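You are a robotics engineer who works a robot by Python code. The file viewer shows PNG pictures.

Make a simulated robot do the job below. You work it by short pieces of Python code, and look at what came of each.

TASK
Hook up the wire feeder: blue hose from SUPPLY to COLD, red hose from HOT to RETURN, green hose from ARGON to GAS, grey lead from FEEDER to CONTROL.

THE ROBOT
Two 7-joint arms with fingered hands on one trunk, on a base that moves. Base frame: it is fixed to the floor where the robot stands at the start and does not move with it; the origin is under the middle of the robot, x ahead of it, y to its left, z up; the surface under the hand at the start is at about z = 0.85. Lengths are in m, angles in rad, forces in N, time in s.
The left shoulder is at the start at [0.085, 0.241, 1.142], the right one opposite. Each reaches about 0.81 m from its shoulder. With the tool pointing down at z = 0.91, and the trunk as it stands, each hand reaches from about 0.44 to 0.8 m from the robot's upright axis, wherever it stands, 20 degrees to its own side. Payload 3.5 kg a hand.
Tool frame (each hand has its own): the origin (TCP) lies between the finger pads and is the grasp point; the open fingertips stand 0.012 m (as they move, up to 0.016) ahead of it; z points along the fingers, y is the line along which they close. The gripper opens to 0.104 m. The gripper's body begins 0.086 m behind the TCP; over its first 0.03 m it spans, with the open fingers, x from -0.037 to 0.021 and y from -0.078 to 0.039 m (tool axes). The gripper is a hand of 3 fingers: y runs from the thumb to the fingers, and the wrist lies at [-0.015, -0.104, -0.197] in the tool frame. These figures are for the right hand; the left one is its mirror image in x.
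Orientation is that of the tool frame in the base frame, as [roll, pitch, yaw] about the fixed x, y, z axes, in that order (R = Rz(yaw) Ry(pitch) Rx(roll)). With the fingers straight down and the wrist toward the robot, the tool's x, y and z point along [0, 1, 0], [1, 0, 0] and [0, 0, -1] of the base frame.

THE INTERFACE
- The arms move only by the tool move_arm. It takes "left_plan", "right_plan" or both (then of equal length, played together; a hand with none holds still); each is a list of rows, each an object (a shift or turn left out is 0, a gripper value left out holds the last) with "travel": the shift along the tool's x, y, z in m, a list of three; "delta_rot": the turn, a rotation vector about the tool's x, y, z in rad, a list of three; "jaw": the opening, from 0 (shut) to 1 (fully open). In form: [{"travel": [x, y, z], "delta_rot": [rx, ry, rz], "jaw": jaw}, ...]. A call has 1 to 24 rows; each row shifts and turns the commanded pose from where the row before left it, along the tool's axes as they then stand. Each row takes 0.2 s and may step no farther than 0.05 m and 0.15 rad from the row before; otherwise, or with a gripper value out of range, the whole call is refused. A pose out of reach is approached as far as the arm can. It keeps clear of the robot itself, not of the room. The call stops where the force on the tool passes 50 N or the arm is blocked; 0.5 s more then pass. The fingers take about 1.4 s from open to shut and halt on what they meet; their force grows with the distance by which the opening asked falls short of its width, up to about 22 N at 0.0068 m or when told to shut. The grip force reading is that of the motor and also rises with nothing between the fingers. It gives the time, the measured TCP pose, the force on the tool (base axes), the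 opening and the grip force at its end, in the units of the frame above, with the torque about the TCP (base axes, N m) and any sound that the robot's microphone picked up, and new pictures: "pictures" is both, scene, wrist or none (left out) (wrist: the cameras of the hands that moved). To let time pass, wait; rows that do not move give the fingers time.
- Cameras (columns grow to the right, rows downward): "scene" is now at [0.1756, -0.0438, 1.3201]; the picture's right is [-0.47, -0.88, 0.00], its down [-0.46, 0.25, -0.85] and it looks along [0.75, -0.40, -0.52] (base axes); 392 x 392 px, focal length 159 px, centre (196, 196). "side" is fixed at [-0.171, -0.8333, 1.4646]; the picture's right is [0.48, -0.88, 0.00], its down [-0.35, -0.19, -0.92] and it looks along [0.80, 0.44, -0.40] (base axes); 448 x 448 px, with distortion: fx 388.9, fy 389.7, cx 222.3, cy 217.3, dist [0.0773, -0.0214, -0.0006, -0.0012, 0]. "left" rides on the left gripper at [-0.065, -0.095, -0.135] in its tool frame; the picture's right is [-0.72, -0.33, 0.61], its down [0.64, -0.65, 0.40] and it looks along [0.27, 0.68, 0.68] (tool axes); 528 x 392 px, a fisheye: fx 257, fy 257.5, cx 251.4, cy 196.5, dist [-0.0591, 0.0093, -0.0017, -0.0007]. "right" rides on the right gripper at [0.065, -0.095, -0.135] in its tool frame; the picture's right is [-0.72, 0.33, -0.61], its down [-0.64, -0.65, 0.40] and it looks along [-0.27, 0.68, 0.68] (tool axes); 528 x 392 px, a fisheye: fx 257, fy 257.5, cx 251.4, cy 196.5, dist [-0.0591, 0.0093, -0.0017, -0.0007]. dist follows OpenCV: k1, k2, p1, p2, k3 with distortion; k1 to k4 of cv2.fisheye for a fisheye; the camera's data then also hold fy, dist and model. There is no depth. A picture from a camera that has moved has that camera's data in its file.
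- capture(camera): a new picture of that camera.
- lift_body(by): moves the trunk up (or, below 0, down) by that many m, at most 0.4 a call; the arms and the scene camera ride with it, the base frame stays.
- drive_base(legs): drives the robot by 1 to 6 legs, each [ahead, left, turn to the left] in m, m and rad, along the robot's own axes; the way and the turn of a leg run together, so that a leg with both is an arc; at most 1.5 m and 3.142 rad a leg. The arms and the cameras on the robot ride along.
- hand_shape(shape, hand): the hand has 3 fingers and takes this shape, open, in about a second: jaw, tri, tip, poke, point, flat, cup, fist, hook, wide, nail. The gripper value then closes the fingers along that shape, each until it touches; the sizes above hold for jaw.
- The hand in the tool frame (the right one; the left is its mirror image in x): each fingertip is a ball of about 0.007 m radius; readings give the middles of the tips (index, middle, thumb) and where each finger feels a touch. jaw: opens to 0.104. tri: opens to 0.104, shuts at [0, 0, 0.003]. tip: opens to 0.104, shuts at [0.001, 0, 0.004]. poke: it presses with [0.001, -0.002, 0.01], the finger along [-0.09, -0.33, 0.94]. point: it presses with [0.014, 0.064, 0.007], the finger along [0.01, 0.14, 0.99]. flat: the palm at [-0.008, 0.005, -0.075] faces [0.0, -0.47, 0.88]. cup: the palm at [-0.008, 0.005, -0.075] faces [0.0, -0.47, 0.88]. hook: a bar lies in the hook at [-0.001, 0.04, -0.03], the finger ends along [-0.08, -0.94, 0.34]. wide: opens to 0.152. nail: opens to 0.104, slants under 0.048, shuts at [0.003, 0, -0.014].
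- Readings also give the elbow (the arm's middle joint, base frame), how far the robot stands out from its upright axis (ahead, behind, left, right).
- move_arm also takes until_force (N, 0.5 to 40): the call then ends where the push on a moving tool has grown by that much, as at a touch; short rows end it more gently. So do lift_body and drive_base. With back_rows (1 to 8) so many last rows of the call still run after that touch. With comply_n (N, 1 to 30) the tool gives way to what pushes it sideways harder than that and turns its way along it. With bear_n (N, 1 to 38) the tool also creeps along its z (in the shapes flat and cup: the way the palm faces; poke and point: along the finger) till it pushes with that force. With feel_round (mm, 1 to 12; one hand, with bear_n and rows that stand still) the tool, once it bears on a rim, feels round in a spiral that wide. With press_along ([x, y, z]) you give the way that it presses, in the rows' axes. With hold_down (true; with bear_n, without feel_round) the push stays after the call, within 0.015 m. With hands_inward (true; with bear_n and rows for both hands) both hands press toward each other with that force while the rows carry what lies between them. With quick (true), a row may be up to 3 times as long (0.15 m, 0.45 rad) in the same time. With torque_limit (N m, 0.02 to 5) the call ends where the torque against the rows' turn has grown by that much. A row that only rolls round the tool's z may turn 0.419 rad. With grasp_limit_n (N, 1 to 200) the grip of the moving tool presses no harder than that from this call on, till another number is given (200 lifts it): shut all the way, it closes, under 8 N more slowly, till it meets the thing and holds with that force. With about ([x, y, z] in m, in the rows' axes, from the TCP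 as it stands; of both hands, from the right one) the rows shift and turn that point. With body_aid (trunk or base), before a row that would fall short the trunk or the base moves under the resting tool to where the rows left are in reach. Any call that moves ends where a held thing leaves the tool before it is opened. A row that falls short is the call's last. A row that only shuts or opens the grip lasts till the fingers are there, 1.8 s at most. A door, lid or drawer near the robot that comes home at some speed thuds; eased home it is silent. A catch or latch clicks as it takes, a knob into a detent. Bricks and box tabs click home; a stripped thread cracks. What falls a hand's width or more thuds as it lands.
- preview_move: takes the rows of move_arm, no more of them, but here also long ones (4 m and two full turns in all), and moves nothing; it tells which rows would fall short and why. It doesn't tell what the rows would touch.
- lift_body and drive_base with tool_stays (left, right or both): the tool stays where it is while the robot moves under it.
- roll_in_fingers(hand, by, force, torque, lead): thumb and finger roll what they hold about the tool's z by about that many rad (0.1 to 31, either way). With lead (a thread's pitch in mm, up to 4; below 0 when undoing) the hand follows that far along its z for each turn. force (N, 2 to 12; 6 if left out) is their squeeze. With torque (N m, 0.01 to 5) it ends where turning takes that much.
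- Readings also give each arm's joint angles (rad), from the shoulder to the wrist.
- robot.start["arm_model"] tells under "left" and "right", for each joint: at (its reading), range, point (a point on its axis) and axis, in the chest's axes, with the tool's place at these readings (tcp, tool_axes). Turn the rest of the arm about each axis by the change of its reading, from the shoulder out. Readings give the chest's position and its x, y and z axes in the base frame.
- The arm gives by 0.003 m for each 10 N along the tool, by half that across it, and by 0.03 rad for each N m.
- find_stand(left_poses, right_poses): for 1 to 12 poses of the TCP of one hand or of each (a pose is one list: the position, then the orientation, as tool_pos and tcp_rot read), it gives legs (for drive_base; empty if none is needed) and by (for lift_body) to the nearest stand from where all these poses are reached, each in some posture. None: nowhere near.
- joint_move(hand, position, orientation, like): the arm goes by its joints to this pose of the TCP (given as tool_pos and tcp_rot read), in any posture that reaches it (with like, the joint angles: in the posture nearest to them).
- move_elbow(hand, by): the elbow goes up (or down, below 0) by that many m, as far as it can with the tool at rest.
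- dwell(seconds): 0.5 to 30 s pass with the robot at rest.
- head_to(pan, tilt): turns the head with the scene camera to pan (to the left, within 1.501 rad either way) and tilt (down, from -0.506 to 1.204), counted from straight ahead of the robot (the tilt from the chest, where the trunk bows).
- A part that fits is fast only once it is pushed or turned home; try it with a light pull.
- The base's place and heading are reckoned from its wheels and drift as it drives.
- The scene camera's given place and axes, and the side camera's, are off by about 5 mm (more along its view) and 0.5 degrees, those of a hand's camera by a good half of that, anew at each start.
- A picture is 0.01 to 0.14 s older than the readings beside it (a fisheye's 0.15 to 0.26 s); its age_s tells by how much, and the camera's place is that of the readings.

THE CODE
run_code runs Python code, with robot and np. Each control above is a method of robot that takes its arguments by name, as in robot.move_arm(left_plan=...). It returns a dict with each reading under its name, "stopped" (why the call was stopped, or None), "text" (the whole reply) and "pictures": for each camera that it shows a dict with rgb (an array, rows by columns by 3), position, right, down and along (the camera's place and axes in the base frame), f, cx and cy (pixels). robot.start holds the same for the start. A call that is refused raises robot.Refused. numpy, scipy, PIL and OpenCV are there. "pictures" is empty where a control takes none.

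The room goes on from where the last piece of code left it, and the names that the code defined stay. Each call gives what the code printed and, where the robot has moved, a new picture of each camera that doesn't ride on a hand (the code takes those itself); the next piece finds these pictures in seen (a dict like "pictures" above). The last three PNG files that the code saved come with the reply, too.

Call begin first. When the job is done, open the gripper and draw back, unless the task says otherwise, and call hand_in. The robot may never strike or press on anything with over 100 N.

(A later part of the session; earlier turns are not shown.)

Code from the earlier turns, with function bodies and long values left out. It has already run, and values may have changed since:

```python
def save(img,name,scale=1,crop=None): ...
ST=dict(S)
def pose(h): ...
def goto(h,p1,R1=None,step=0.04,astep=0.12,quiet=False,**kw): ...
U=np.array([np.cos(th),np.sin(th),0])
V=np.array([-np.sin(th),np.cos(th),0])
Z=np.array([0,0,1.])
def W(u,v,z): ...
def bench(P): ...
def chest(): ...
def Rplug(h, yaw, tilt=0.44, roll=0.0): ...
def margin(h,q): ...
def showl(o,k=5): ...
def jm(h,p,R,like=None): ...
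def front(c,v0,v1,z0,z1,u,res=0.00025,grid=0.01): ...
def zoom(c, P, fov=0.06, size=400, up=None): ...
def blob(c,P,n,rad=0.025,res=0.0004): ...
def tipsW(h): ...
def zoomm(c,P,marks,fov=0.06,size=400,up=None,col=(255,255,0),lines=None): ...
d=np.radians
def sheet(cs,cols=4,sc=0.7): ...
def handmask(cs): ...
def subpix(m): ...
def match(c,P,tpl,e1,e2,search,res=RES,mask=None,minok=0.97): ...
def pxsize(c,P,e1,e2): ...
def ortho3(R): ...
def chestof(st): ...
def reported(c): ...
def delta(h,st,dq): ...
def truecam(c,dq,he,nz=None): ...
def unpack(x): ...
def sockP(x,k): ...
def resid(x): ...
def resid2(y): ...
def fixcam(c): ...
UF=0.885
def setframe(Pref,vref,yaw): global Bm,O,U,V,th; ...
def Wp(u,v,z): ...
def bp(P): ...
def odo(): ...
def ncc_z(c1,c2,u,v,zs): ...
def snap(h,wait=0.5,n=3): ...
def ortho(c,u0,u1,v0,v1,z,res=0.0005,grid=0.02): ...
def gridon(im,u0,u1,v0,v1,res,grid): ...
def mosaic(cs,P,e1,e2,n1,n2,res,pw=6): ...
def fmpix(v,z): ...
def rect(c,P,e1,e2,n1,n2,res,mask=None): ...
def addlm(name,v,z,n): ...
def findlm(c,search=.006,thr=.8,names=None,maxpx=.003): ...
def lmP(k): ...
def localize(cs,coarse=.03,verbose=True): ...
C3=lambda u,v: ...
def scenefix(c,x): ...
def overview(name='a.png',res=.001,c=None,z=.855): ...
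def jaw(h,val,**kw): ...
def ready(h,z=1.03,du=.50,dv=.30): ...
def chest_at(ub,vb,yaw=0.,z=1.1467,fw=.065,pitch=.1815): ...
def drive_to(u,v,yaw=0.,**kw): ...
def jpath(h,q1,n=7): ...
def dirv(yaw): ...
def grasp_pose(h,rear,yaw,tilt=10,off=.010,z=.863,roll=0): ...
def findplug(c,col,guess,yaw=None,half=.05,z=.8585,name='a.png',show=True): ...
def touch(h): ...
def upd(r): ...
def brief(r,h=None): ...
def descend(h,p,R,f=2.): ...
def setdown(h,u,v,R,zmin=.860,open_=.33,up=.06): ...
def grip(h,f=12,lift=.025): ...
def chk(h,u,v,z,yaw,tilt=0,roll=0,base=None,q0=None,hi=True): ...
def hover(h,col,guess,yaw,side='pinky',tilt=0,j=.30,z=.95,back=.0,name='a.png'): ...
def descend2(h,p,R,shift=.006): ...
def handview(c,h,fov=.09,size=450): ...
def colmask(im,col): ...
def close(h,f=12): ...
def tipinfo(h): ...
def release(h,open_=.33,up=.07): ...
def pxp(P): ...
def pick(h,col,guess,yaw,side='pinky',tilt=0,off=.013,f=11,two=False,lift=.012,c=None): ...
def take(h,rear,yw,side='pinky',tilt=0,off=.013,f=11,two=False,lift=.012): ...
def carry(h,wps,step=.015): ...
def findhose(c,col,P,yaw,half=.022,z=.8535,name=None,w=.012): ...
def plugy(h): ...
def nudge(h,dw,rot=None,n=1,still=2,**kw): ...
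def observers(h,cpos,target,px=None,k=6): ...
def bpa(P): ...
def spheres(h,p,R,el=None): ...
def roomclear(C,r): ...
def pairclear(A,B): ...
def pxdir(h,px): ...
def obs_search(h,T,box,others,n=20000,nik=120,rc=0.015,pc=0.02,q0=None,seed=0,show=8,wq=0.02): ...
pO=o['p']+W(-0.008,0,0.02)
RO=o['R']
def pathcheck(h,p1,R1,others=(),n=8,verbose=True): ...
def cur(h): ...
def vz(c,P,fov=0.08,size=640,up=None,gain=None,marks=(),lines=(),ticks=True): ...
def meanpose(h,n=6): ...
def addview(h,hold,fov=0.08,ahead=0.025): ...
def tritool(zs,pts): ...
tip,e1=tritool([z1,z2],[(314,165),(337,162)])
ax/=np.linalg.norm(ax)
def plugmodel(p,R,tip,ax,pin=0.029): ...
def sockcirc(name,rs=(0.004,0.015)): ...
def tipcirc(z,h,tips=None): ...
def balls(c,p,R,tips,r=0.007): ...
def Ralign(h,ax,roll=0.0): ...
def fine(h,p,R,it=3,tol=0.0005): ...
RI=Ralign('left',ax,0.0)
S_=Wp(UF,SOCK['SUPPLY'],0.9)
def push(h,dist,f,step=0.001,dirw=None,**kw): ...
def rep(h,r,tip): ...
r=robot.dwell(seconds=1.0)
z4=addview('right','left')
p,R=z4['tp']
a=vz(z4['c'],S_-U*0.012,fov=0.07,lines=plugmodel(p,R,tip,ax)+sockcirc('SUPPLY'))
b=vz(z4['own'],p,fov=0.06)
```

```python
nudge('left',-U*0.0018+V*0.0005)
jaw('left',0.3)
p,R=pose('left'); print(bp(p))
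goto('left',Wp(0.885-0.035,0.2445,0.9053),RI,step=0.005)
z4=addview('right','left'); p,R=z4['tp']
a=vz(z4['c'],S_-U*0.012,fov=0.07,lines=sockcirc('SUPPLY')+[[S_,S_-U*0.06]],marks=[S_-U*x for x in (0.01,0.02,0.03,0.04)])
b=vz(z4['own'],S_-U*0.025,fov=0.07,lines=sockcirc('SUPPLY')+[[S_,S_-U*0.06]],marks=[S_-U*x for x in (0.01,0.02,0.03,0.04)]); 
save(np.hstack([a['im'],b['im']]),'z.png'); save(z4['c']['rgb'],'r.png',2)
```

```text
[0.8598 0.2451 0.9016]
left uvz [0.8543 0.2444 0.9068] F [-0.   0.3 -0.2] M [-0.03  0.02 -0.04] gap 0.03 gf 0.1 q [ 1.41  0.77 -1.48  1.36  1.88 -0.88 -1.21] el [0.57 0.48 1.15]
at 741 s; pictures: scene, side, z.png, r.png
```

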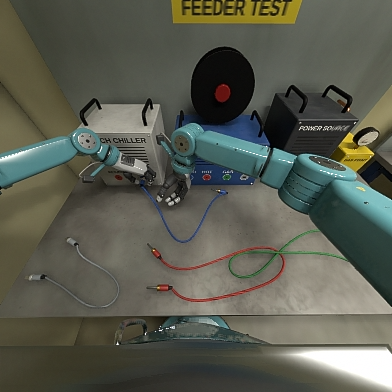

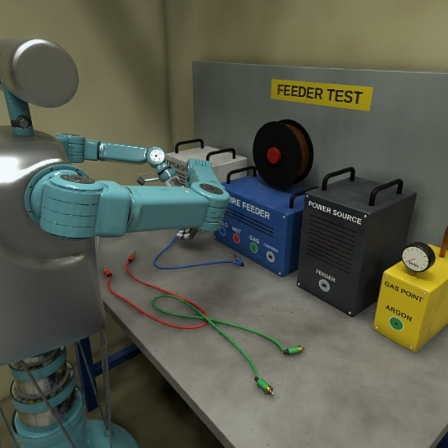

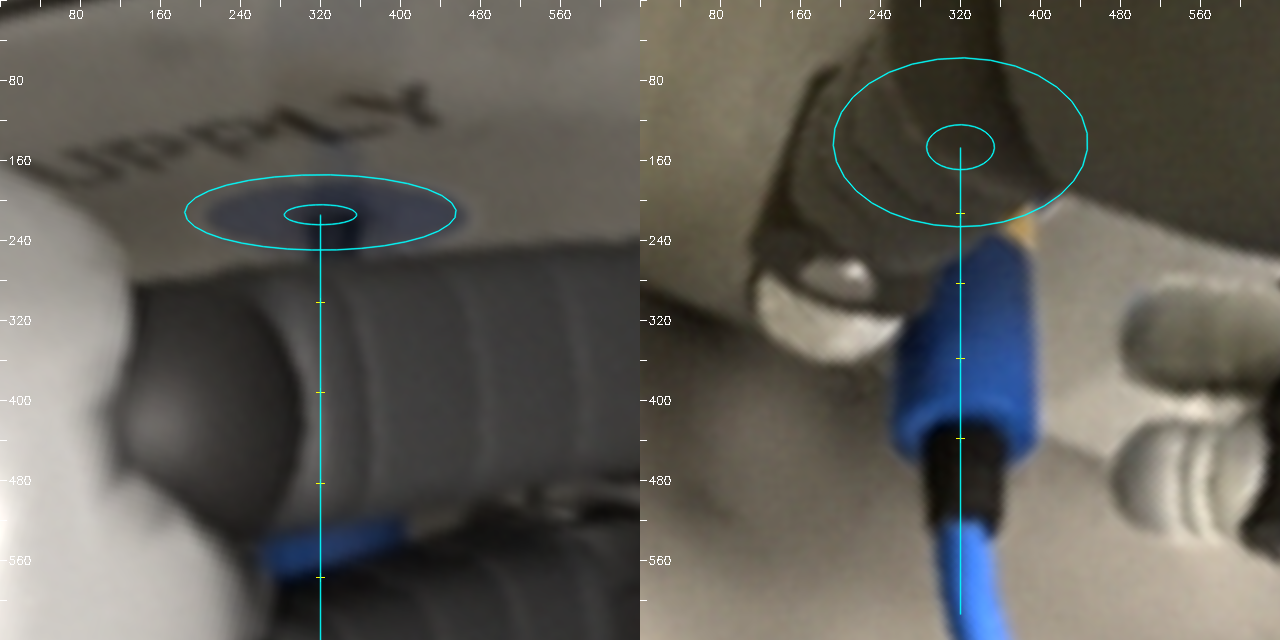

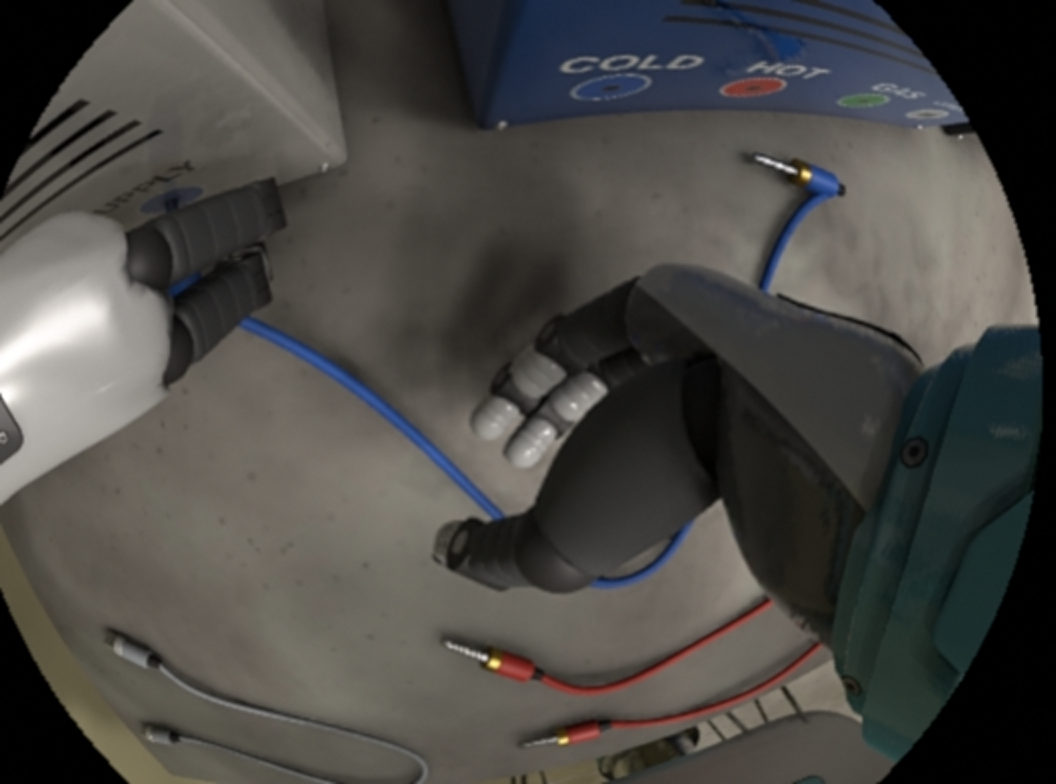

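```python
nudge('left',W(0.0,0.0015,-0.0055),n=2)
close('left',22)
def force(h,t=1.0):
    r=robot.dwell(seconds=t); upd(r); return bench(np.array(ST[h+'_contact_force'])),r
F,r=force('left'); print(F.round(1),ST['left_grip_force'],r.get('left_touch'),bp(pose('left')[0]).round(4))
z4=addview('right','left'); p,R=z4['tp']
b=vz(z4['own'],S_-U*0.025,fov=0.07,lines=sockcirc('SUPPLY')+[[S_,S_-U*0.06]],marks=[S_-U*x for x in (0.01,0.02,0.03,0.04)]); 
save(b['im'],'z.png')
```

```text
left uvz [0.8572 0.2458 0.9011] F [0.3 0.4 0.1] M [-0.02 -0.02 -0.01] gap 0.0075 gf 22.6 q [ 1.4   0.76 -1.47  1.35  1.88 -0.88 -1.23] el [0.57 0.48 1.14] [[-0.0092, 0.0051, 0.002], [0.0095, 0.0052, 0.0047], [0.0001, -0.0118, 0.0023]]
[ 0.9 -0.8 -0.9] 22.2 [[-0.009, 0.004, 0.0019], [0.0093, 0.0048, 0.0042], [0.0002, -0.0109, 0.0037]] [0.8572 0.2458 0.9011]
at 745 s; pictures: scene, side, z.png
```

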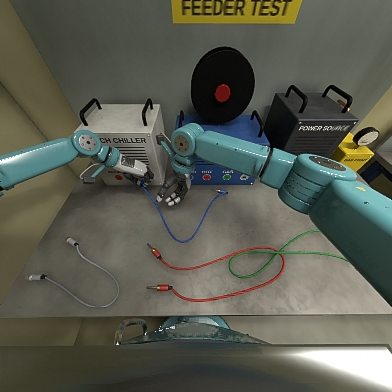

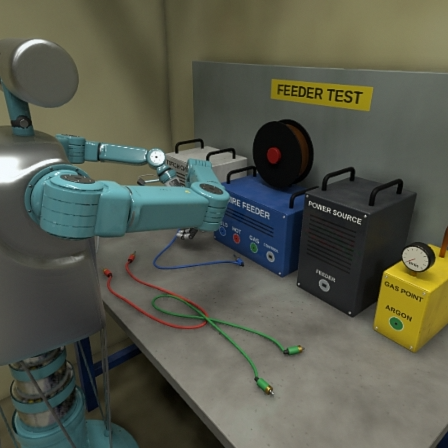

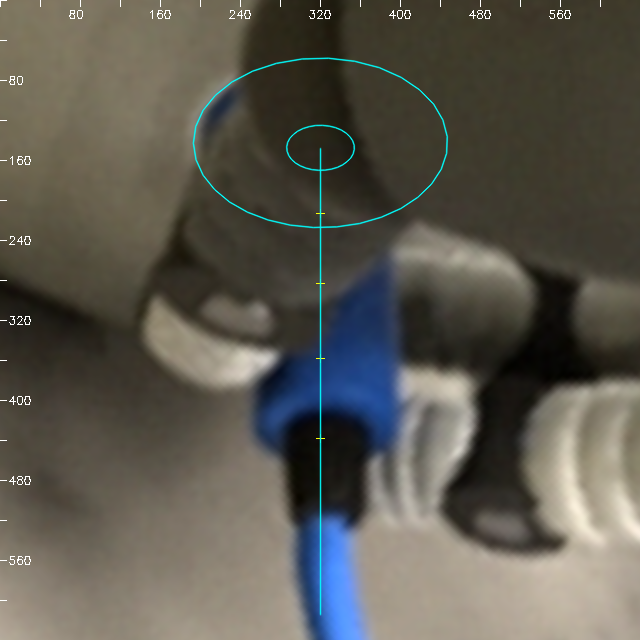

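```python
Z3=np.zeros(3)
for k in range(8):
    F=bench(np.array(ST['left_contact_force']))
    r=push('left',0.0025,max(3,min(20,24+F[0])),step=0.0008); rep('left',r,Z3)
    if r['stopped'] or bench(np.array(ST['left_contact_force']))[0]<-22: break
F,r=force('left'); rep('left',r,Z3)
z4=addview('right','left'); p,R=z4['tp']
b=vz(z4['own'],S_-U*0.025,fov=0.07,lines=sockcirc('SUPPLY')+[[S_,S_-U*0.06]],marks=[S_-U*x for x in (0.01,0.02,0.03,0.04)]); 
save(b['im'],'z.png')
```

```text
tip [0.8574 0.2458 0.9014] F [-2.  -0.  -0.2] M [ 0.01 -0.04  0.02] gap 0.0075 gf 22.1 [[-0.0092, 0.0038, 0.0028], [0.0091, 0.0057, 0.0039], [0.0005, -0.0101, 0.0033]] | stop: None | heard: None
 tip [0.8582 0.2452 0.9009] F [-8.3  0.2 -0.2] M [ 0.04 -0.05 -0.01] gap 0.0075 gf 21.7 [[-0.0108, 0.0052, 0.0022], [0.0087, 0.0055, 0.0046], [-0.0011, -0.0111, 0.0033]] | stop: None | heard: None
 tip [0.8588 0.2451 0.9007] F [-11.1   0.1   1.1] M [-0.02 -0.01 -0.01] gap 0.0076 gf 22.5 [[-0.0101, 0.0043, 0.0019], [0.0096, 0.0044, 0.005], [-0.0022, -0.0114, 0.0013]] | stop: None | heard: None
 tip [0.8601 0.2453 0.9012] F [-13.1   0.1  -0.3] M [ 0.04 -0.05  0.01] gap 0.0082 gf 22.5 [[-0.0106, 0.0025, 0.0025], [0.0095, 0.0056, 0.0045], [-0.0023, -0.0117, 0.0012]] | stop: None | heard: None
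 tip [0.862  0.2452 0.9017] F [-11.2   1.1   0.3] M [-0.01 -0.01  0.  ] gap 0.0074 gf 22.1 [[-0.0057, 0.0045, 0.002], [0.0091, 0.0054, 0.0035], [-0.002, -0.0105, 0.0016]] | stop: None | heard: None
 tip [0.8669 0.2461 0.9011] F [-10.3   0.7   0.2] M [ 0.04 -0.01  0.01] gap 0.0077 gf 21.9 [[-0.0092, 0.0034, 0.0019], [0.0094, 0.0059, 0.0031], [-0.0024, -0.0115, 0.002]] | stop: None | heard: None
 tip [0.8693 0.2481 0.9013] F [-11.5   0.4  -2.3] M [-0.01 -0.    0.06] gap 0.0079 gf 21.6 [[-0.0075, 0.004, 0.002], [0.0088, 0.0053, 0.0029], [-0.002, -0.0115, 0.0022]] | stop: None | heard: None
 tip [0.8692 0.2462 0.902 ] F [-14.1   0.4  -0.9] M [-0.04 -0.01  0.12] gap 0.0079 gf 21.7 [[-0.0083, 0.0026, 0.0019], [0.01, 0.0065, 0.0043], [-0.0001, -0.0107, 0.0019]] | stop: None | heard: snap
 tip [0.8692 0.2462 0.902 ] F [-13.8   0.8  -0.6] M [-0.03 -0.01  0.1 ] gap 0.0079 gf 21.4 [[-0.0082, 0.0033, 0.0014], [0.0097, 0.0057, 0.0038], [0.0002, -0.0109, 0.002]] | stop: None | heard: None
at 757 s; pictures: scene, side, z.png
```

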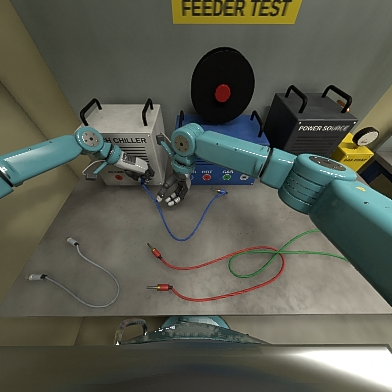

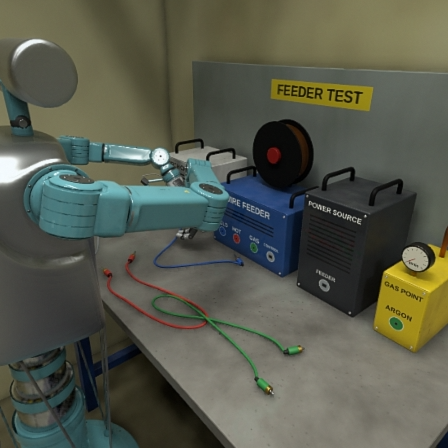

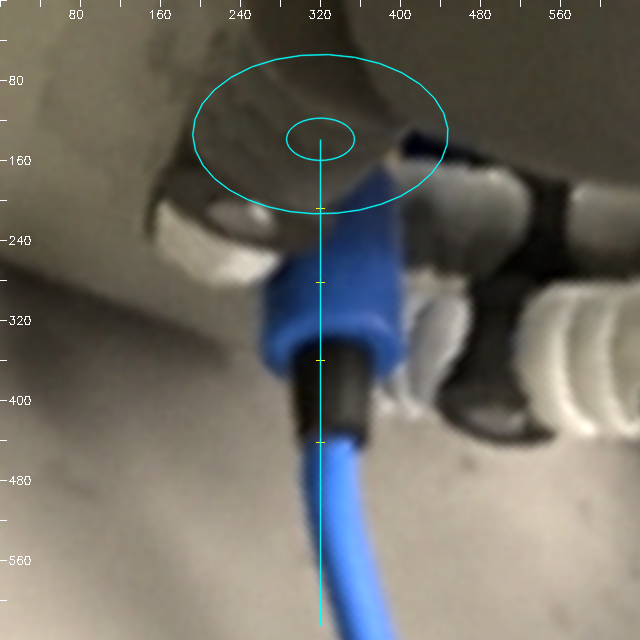

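```python
def pulltest(h,f=5.0):
    p0=bp(pose(h)[0])
    for k in range(14):
        F=bench(np.array(ST[h+'_contact_force']))
        if F[0]>f: break
        r=push(h,-0.0012,max(2,f+1.5-F[0]),step=0.0012)
        print('  pull',(bp(pose(h)[0])-p0).round(4),bench(np.array(ST[h+'_contact_force'])).round(1),r.get('heard'))
    F,r=force(h); print(' held at',F.round(1),(bp(pose(h)[0])-p0).round(4))
    r=push(h,0.0015,4,step=0.0008); print(' relaxed',bench(np.array(ST[h+'_contact_force'])).round(1))
pulltest('left',4.0)
jaw('left',0.3)
p,R=pose('left')
goto('left',p+W(-0.012,0,0.03),R,step=0.008)
goto('left',p+W(-0.08,0.02,0.09),R,step=0.02)
cr=snap('right'); cl=snap('left')
mk=[S_-U*x for x in (0.01,0.02,0.03,0.04)]
a=vz(cr,S_-U*0.02,fov=0.07,lines=sockcirc('SUPPLY'),marks=mk); b=vz(cl,S_-U*0.02,fov=0.07,lines=sockcirc('SUPPLY'),marks=mk)
save(np.hstack([a['im'],b['im']]),'z.png'); save(cr['rgb'],'r.png',2)
```

```text
pull [-0.0002  0.      0.0001] [-11.1   0.6   0.1] None
  pull [-0.0004  0.      0.0001] [-7.4  0.2 -0.6] None
  pull [ 0.      0.0011 -0.0015] [-7.2 -0.2 -0.2] None
  pull [ 0.0011  0.001  -0.0013] [-3.  -2.5  0. ] None
  pull [ 0.0009  0.0009 -0.0013] [-1.2 -0.9  0.2] None
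  pull [-0.0006  0.0001  0.0003] [ 1.2  1.1 -2.3] None
  pull [-0.0009  0.0004  0.    ] [ 1.8 -0.7  0. ] None
  pull [-0.0035  0.0015 -0.0018] [ 1.8 -1.1 -0.1] None
  pull [-0.0018  0.0003 -0.0024] [ 5.7 -0.6  0.3] None
 held at [ 4.8 -0.6 -1. ] [-0.0019  0.0001 -0.0023]
 relaxed [ 2.4  0.1 -0.5]
left uvz [0.8546 0.2487 0.9279] F [ 0.5 -0.   0. ] M [ 0.02 -0.    0.  ] gap 0.0324 gf 0.0 q [ 1.43  0.79 -1.44  1.4   1.86 -0.93 -1.18] el [0.57 0.49 1.15] 
left uvz [0.787  0.2663 0.9925] F [-0.6  0.7  0.1] M [ 0.    0.   -0.02] gap 0.0324 gf 0.1 q [ 1.54  1.03 -1.44  1.78  1.84 -0.97 -0.98] el [0.52 0.54 1.19]
at 773 s; pictures: scene, side, z.png, r.png
```

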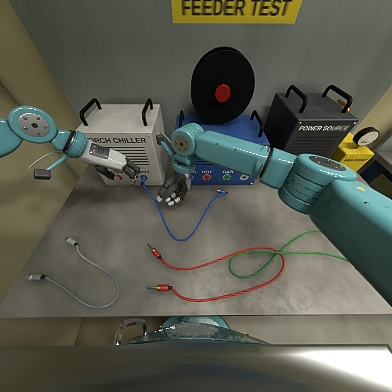

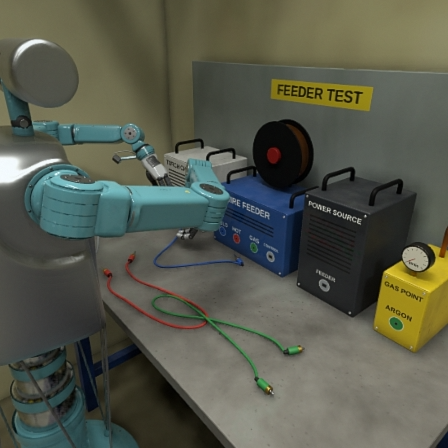

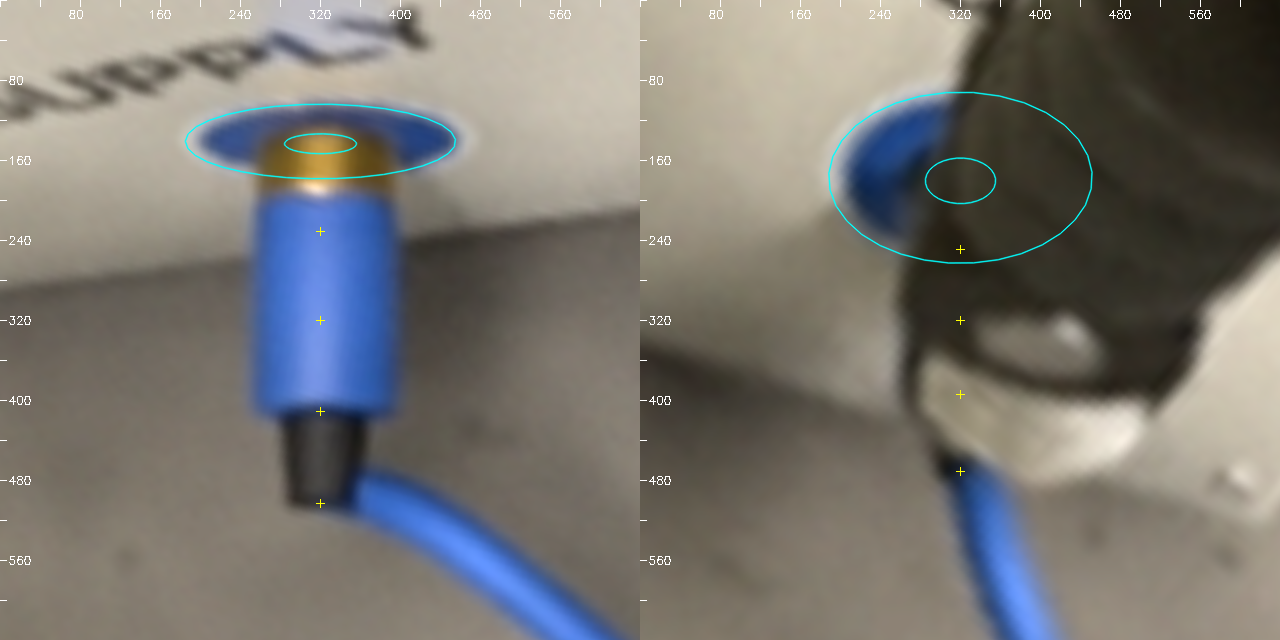

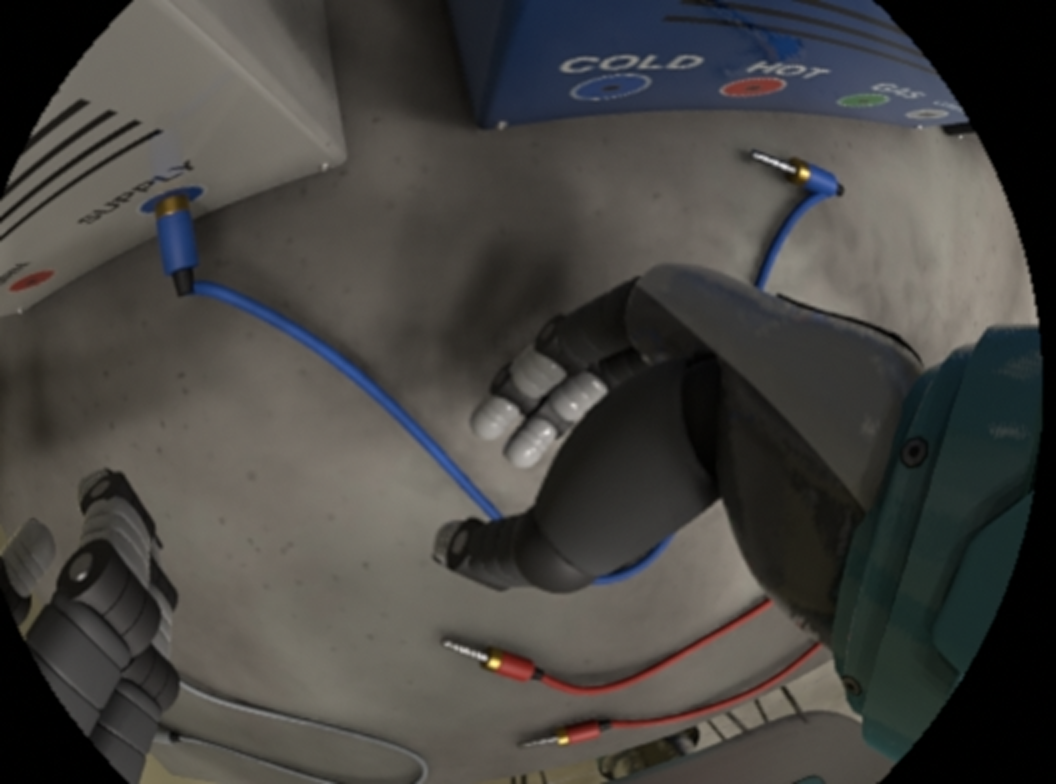

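```python
OBS_R=dict(dp=bp(pO)-np.array([UF,0.25,0.9]),Rb=np.array([U,V,Z])@RO)   # observer pose relative to a socket (left hand inserting)
goto('right',pO+W(-0.04,-0.03,0.09),RO)
pr=Wp(0.70,-0.25,1.06); Rr=Rplug('right',0,0,0)
if pathcheck('right',pr,Rr,[cur('left')],verbose=False)>0.03: goto('right',pr,Rr)
goto('left',Wp(0.72,0.25,1.02),Rplug('left',0,0,0))
drive_to(0.275,-0.11)
cl=snap('left'); cr=snap('right'); localize([cl,cr]); print(odo())
save(ortho(cl,0.55,0.9,-0.2,0.3,0.855,res=0.0006),'a.png')
overview('b.png')
```

```text
right uvz [0.7096 0.1157 1.0128] F [ 0.   0.5 -0.1] M [-0.01 -0.02 -0.01] gap 0.0335 gf 0.1 q [ 1.51  0.21 -1.3   1.54  1.55 -1.61  2.28] el [ 0.64 -0.22  1.16] 
right uvz [ 0.7015 -0.2455  1.0602] F [ 0.4 -0.2 -0.6] M [-0.    0.01  0.  ] gap 0.0335 gf 0.0 q [ 1.29  1.18 -0.9   1.77  2.02 -1.54 -0.96] el [ 0.47 -0.46  1.17] 
left uvz [0.7179 0.2488 1.0214] F [ 0.5  0.1 -0.1] M [-0.03 -0.02 -0.01] gap 0.0324 gf 0.1 q [ 1.59  1.03 -1.41  1.85  2.   -1.19 -0.83] el [0.53 0.54 1.19] 
left uvz [0.7119 0.0889 1.0206] F [-0.4 -0.5  0.4] M [-0.    0.01 -0.02] gap 0.0324 gf 0.1 q [ 1.59  1.03 -1.41  1.85  2.   -1.19 -0.82] el [0.52 0.38 1.2 ] 
right uvz [ 0.693  -0.4047  1.0604] F [ 0.6 -0.1  0.2] M [0.04 0.01 0.  ] gap 0.0335 gf 0.0 q [ 1.29  1.18 -0.9   1.78  2.02 -1.54 -0.96] el [ 0.46 -0.62  1.18] 
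base [ 0.2712 -0.1064 -0.0031]
localize: too few 1
[ 0.2712 -0.107  -0.0031]
at 783 s; pictures: scene, side, a.png, b.png
```

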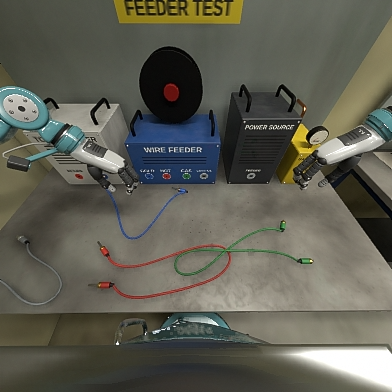

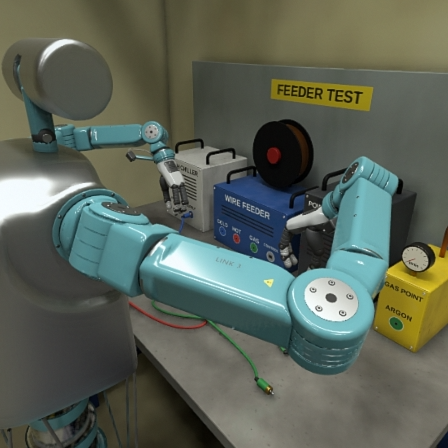

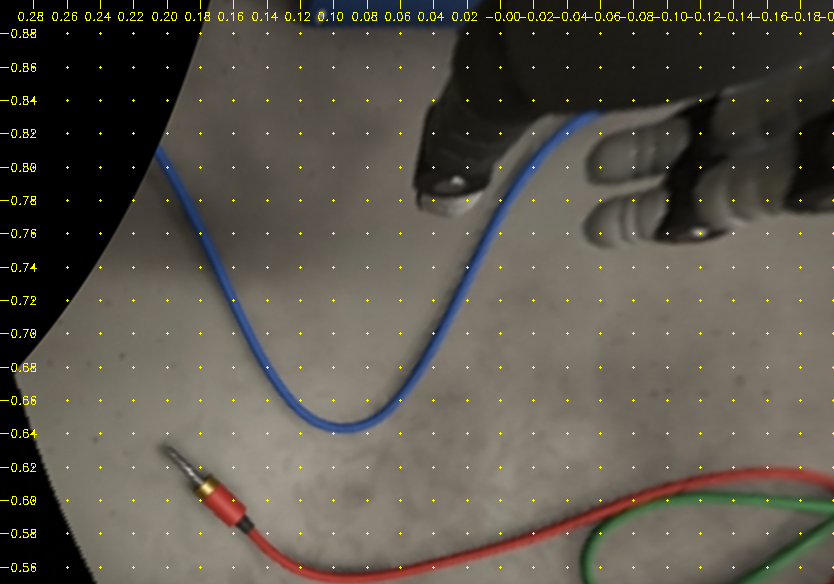

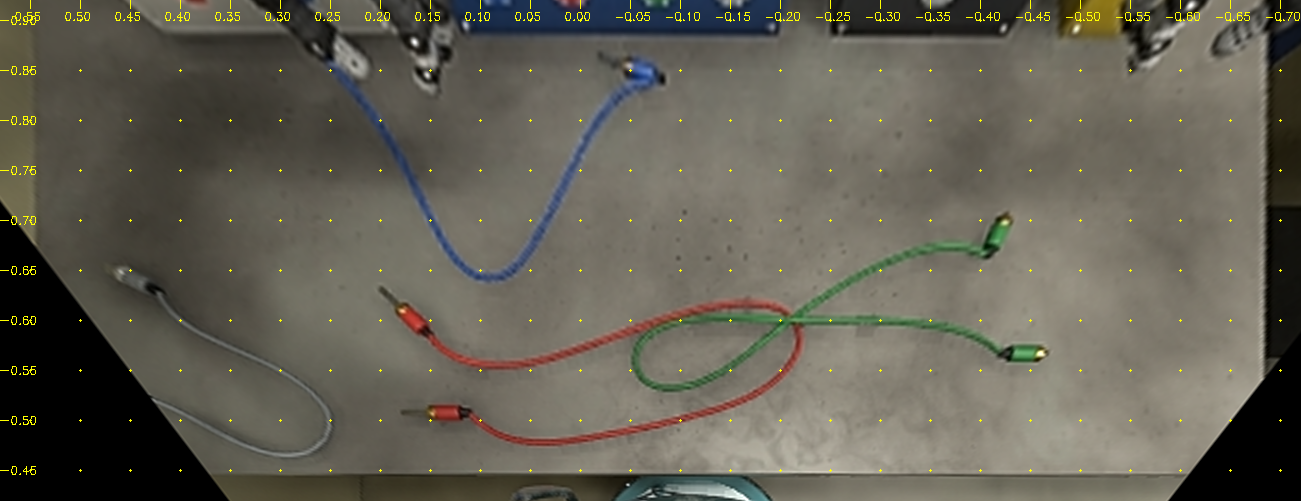

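```python
goto('left',Wp(0.68,0.22,1.04),Rplug('left',0,d(10),0))
Rr=Rplug('right',d(-35),0,0); pr=Wp(0.795,-0.012,0.93)
w=pathcheck('right',pr+W(-0.02,0,0.05),Rr,[cur('left')],n=4)
if w>0.02:
    goto('right',pr+W(-0.02,0,0.05),Rr); cr=snap('right'); cl=snap('left'); localize([cl,cr])
    goto('right',pr,Rr,step=0.02); jaw('right',0.22)
    cr=snap('right'); save(cr['rgb'],'r.png',2)
    print(findhose(cr,'blue',Wp(0.795,-0.012,0.8535),d(-35),name='h.png'))
    save(ortho(cr,0.70,0.89,-0.13,0.1,0.8535,res=0.0004),'a.png')
```

```text
left uvz [0.6808 0.2227 1.0433] F [ 0.2 -0.2  0.2] M [-0.03 -0.03 -0.04] gap 0.0324 gf 0.2 q [ 1.53  1.44 -1.29  1.91  2.11 -1.26 -1.2 ] el [0.41 0.43 1.21] 
0.25 [ 0.713 -0.307  1.04 ] e 0.000 m 0.62 rc 0.120 pc 0.396 [ 1.3   0.99 -0.97  1.9   1.8  -1.35 -0.58] [ 0.51 -0.59  1.15]
0.50 [ 0.734 -0.208  1.02 ] e 0.000 m 0.61 rc 0.105 pc 0.305 [ 1.33  0.73 -1.07  1.9   1.51 -1.25 -0.2 ] [ 0.56 -0.53  1.14]
0.75 [ 0.754 -0.11   1.   ] e 0.000 m 0.74 rc 0.085 pc 0.221 [ 1.35  0.44 -1.17  1.77  1.23 -1.22  0.11] [ 0.6  -0.45  1.12]
1.00 [ 0.775 -0.012  0.98 ] e 0.000 m 0.53 rc 0.059 pc 0.144 [ 1.37  0.13 -1.25  1.5   1.01 -1.19  0.34] [ 0.62 -0.36  1.12]
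right uvz [ 0.7732 -0.0129  0.9801] F [-0.2 -0.2  0.2] M [-0.   -0.02  0.01] gap 0.0335 gf 0.0 q [ 1.38  0.14 -1.28  1.52  1.03 -1.18  0.35] el [ 0.63 -0.36  1.13] 
loc n 5 shift [ 0.0013 -0.0006] dyaw -0.0026 med px 0.40 sd [0.0004 0.0003 0.002 ]
loc n 14 shift [-0.0002 -0.0002] dyaw 0.0023 med px 0.20 sd [0.0003 0.0002 0.0014]
right uvz [ 0.7978 -0.0087  0.9306] F [-0.3  0.4 -0.8] M [-0.02  0.01 -0.02] gap 0.0335 gf 0.0 q [ 1.32  0.09 -1.31  1.33  1.02 -1.06  0.23] el [ 0.62 -0.35  1.11] 
Traceback (most recent call last):
  File "code96", line 8, in <module>
    print(findhose(cr,'blue',Wp(0.795,-0.012,0.8535),d(-35),name='h.png'))
          ~~~~~~~~^^^^^^^^^^^^^^^^^^^^^^^^^^^^^^^^^^^^^^^^^^^^^^^^^^^^^^^
  File "code73", line 8, in findhose
    k=np.polyfit(s_[g],cen[g],2);off=k[2]+k[0]*.012**2/2
TypeError: expected non-empty vector for x
at 792 s; pictures: scene, side, r.png
```

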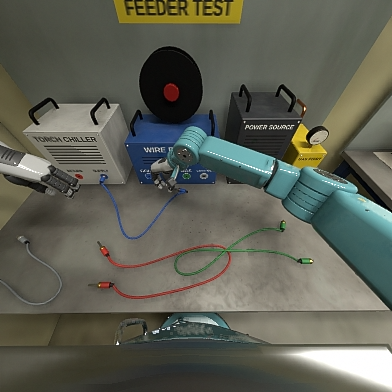

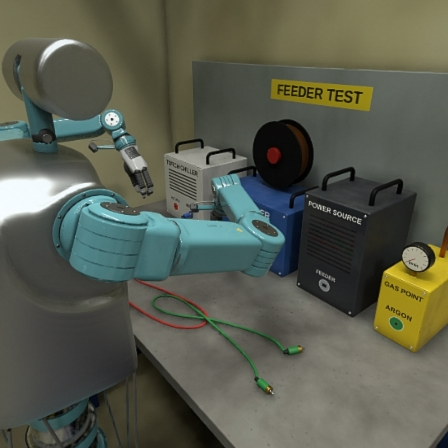

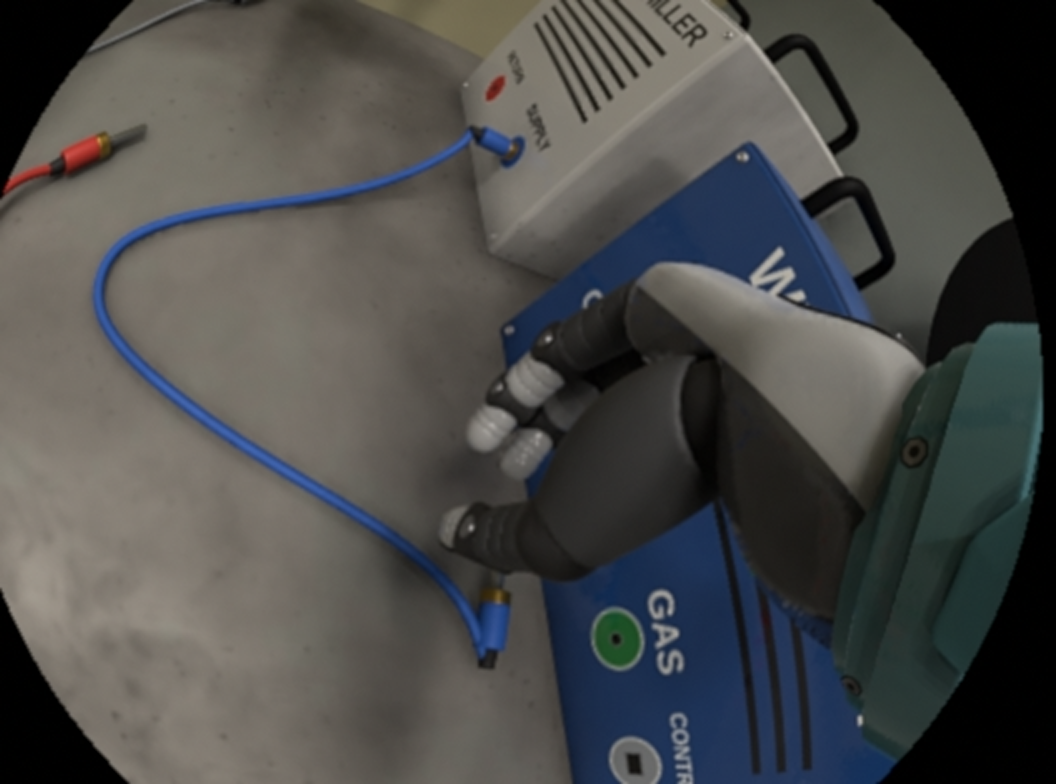

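```python
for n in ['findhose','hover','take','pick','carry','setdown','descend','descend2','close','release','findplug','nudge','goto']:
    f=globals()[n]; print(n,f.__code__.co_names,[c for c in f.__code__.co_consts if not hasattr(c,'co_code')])
save(ortho(cr,0.70,0.89,-0.13,0.1,0.8535,res=0.0004),'a.png')
try: print(findhose(cr,'blue',np.array([0.795,-0.012]),d(-35),name='h.png'))
except Exception as e: print('E',e)
```

```text
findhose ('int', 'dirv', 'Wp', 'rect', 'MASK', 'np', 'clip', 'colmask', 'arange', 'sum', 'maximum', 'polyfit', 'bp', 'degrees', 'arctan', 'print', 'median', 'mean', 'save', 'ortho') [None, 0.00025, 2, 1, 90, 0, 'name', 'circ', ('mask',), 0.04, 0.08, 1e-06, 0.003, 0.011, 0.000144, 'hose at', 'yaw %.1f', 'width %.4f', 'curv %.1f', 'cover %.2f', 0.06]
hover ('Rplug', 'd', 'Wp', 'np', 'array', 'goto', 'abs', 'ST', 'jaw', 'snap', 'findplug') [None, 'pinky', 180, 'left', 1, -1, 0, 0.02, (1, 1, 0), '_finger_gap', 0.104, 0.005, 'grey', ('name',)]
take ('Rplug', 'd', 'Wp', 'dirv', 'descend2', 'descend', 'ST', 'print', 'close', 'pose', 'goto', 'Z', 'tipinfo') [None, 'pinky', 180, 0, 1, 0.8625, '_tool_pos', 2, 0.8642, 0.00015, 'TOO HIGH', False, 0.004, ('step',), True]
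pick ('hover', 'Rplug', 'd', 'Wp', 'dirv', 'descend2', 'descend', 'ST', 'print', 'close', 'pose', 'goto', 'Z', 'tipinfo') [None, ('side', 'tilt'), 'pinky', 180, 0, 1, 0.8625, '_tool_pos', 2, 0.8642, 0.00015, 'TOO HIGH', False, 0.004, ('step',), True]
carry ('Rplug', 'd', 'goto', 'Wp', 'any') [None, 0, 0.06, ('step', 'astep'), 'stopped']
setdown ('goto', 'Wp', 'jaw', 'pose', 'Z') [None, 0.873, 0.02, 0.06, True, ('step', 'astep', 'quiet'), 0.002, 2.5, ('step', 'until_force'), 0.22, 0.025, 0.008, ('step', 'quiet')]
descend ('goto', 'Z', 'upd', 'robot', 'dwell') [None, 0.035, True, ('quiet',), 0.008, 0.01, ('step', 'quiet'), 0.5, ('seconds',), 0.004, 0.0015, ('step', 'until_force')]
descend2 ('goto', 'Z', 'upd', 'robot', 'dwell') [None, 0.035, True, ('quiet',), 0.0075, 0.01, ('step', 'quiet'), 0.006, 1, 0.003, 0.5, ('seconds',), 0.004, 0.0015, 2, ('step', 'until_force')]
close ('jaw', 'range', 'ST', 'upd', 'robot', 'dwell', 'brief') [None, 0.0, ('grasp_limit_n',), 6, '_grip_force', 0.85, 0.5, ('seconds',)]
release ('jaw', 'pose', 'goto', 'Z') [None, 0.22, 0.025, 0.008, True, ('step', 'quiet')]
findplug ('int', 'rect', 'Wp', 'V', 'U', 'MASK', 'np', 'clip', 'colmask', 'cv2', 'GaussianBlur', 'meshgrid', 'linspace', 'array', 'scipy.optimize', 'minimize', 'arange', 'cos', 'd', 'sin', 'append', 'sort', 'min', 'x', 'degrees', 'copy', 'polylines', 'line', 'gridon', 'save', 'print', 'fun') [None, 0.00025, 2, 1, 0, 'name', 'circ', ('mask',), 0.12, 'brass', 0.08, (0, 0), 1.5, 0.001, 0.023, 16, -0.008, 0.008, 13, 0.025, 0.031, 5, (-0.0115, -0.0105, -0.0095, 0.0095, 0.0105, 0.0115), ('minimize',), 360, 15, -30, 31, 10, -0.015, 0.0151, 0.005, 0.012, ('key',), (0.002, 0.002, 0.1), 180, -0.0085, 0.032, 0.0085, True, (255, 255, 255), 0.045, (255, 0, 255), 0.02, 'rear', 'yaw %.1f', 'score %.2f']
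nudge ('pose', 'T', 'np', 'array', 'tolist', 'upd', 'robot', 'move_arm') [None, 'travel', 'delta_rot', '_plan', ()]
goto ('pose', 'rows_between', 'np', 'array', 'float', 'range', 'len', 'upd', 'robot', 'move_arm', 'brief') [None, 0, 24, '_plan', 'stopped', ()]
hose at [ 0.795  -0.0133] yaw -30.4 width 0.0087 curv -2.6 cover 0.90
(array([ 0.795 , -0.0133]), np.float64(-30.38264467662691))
at 792 s; pictures: a.png, h.png
```

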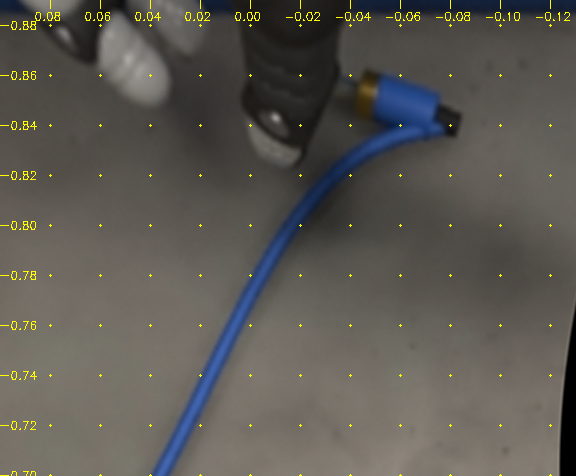

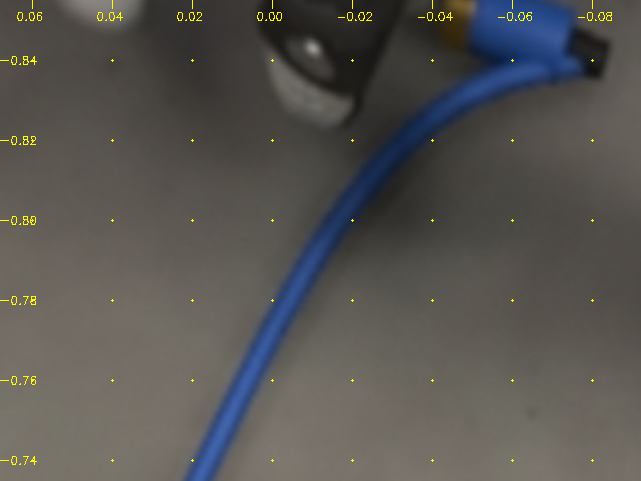

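```python
Rr=Rplug('right',d(-30.4),0,0)
descend('right',Wp(0.795,-0.0133,0.8625),Rr)
close('right',6); tipinfo('right')
p,R=pose('right'); goto('right',p+Z*0.004,R,step=0.002)
goto('right',Wp(0.745,-0.03,0.868),Rplug('right',d(-27),0,0),step=0.01)
goto('right',Wp(0.70,-0.055,0.868),Rplug('right',d(-30),0,0),step=0.01)
cr=snap('right'); save(cr['rgb'],'r.png',2); save(ortho(cr,0.62,0.89,-0.2,0.15,0.8535,res=0.0005),'a.png')
```

```text
right uvz [ 0.795  -0.0099  0.8622] F [1.1 0.7 0.5] M [-0.02  0.   -0.02] gap 0.0214 gf 0.0 q [ 1.22  0.08 -1.36  1.23  1.04 -0.91  0.07] el [ 0.61 -0.35  1.08] [None, None, [0.0025, -0.0233, 0.0126]]
STOPPED stopped in row 9 (right hand): the force on the tool changed by as much as was asked; the commanded pose now l
right uvz [ 0.7933 -0.0092  0.8639] F [-1.5 -0.6  4.7] M [0.01 0.05 0.04] gap 0.0 gf 6.1 q [ 1.23  0.08 -1.36  1.23  1.04 -0.91  0.07] el [ 0.61 -0.35  1.08] 
  tips [[0.0097, -0.0001, 0.0036], [-0.0086, 0.0041, 0.0066], [0.0003, -0.0075, 0.0052]]
right uvz [ 0.794  -0.0118  0.8661] F [-0.3  0.1  0.3] M [0.   0.02 0.  ] gap 0.0 gf 6.3 q [ 1.23  0.09 -1.36  1.24  1.04 -0.92  0.08] el [ 0.6  -0.35  1.08] 
right uvz [ 0.7461 -0.029   0.8692] F [0.4 0.5 0. ] M [-0.07 -0.05 -0.04] gap 0.0 gf 5.9 q [ 1.19  0.22 -1.38  1.52  0.96 -0.98  0.18] el [ 0.6  -0.39  1.07] 
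right uvz [ 0.6994 -0.0539  0.8673] F [0.8 0.4 0.4] M [-0.    0.01 -0.04] gap 0.0 gf 5.3 q [ 1.12  0.34 -1.39  1.79  0.81 -1.05  0.38] el [ 0.58 -0.42  1.05]
at 804 s; pictures: scene, side, r.png, a.png
```

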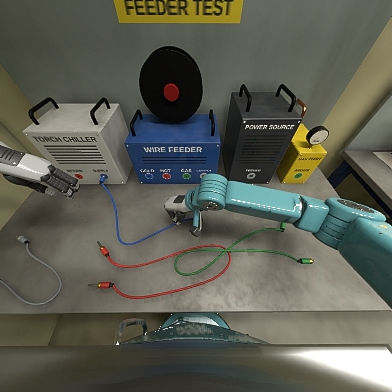

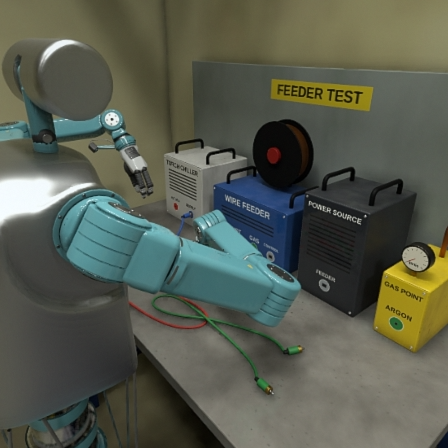

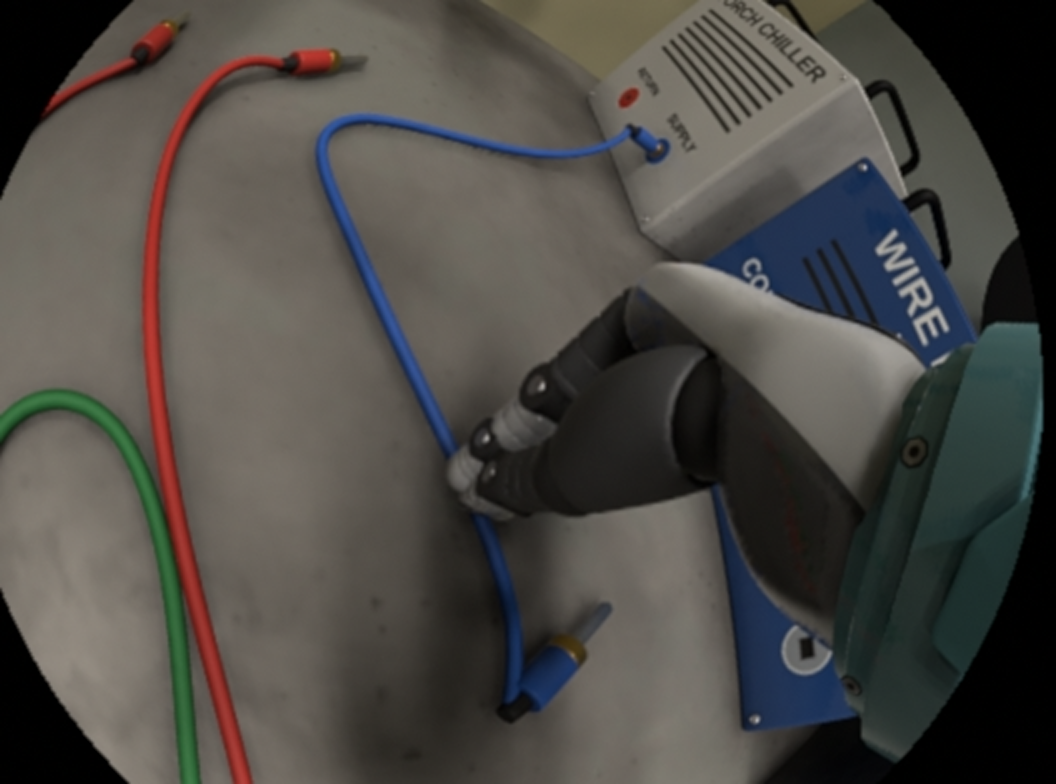

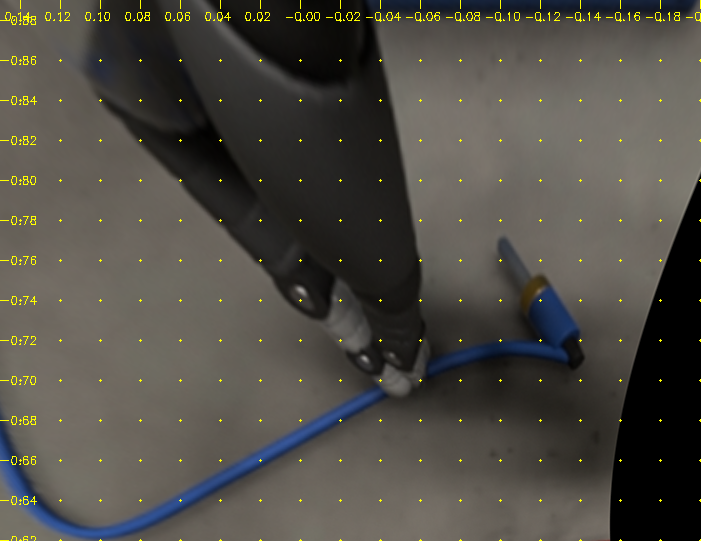

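```python
goto('right',Wp(0.70,-0.015,0.868),Rplug('right',d(-24),0,0),step=0.006)
cr=snap('right'); a=ortho(cr,0.62,0.89,-0.2,0.15,0.8535,res=0.0005)
goto('right',Wp(0.70,-0.015,0.865),Rplug('right',d(-24),0,0),step=0.002)
release('right',0.3,0.08)
cr=snap('right'); save(np.hstack([a,ortho(cr,0.62,0.89,-0.2,0.15,0.8535,res=0.0005)]),'a.png')
```

```text
right uvz [ 0.7001 -0.0155  0.8677] F [-0.3 -0.2 -0.4] M [-0.01 -0.    0.02] gap 0.0 gf 6.1 q [ 1.16  0.22 -1.42  1.67  0.89 -1.01  0.27] el [ 0.6  -0.39  1.06] 
right uvz [ 0.7009 -0.0148  0.8665] F [-1.4 -0.6  5.6] M [-0.06 -0.    0.02] gap 0.0 gf 6.3 q [ 1.16  0.22 -1.42  1.66  0.89 -1.    0.27] el [ 0.59 -0.39  1.06] 
right uvz [ 0.6999 -0.0173  0.95  ] F [0.  0.5 0.5] M [ 0.01 -0.01  0.  ] gap 0.0301 gf 0.1 q [ 1.29  0.22 -1.32  1.77  1.01 -1.17  0.32] el [ 0.61 -0.39  1.1 ]
at 813 s; pictures: scene, side, a.png
```

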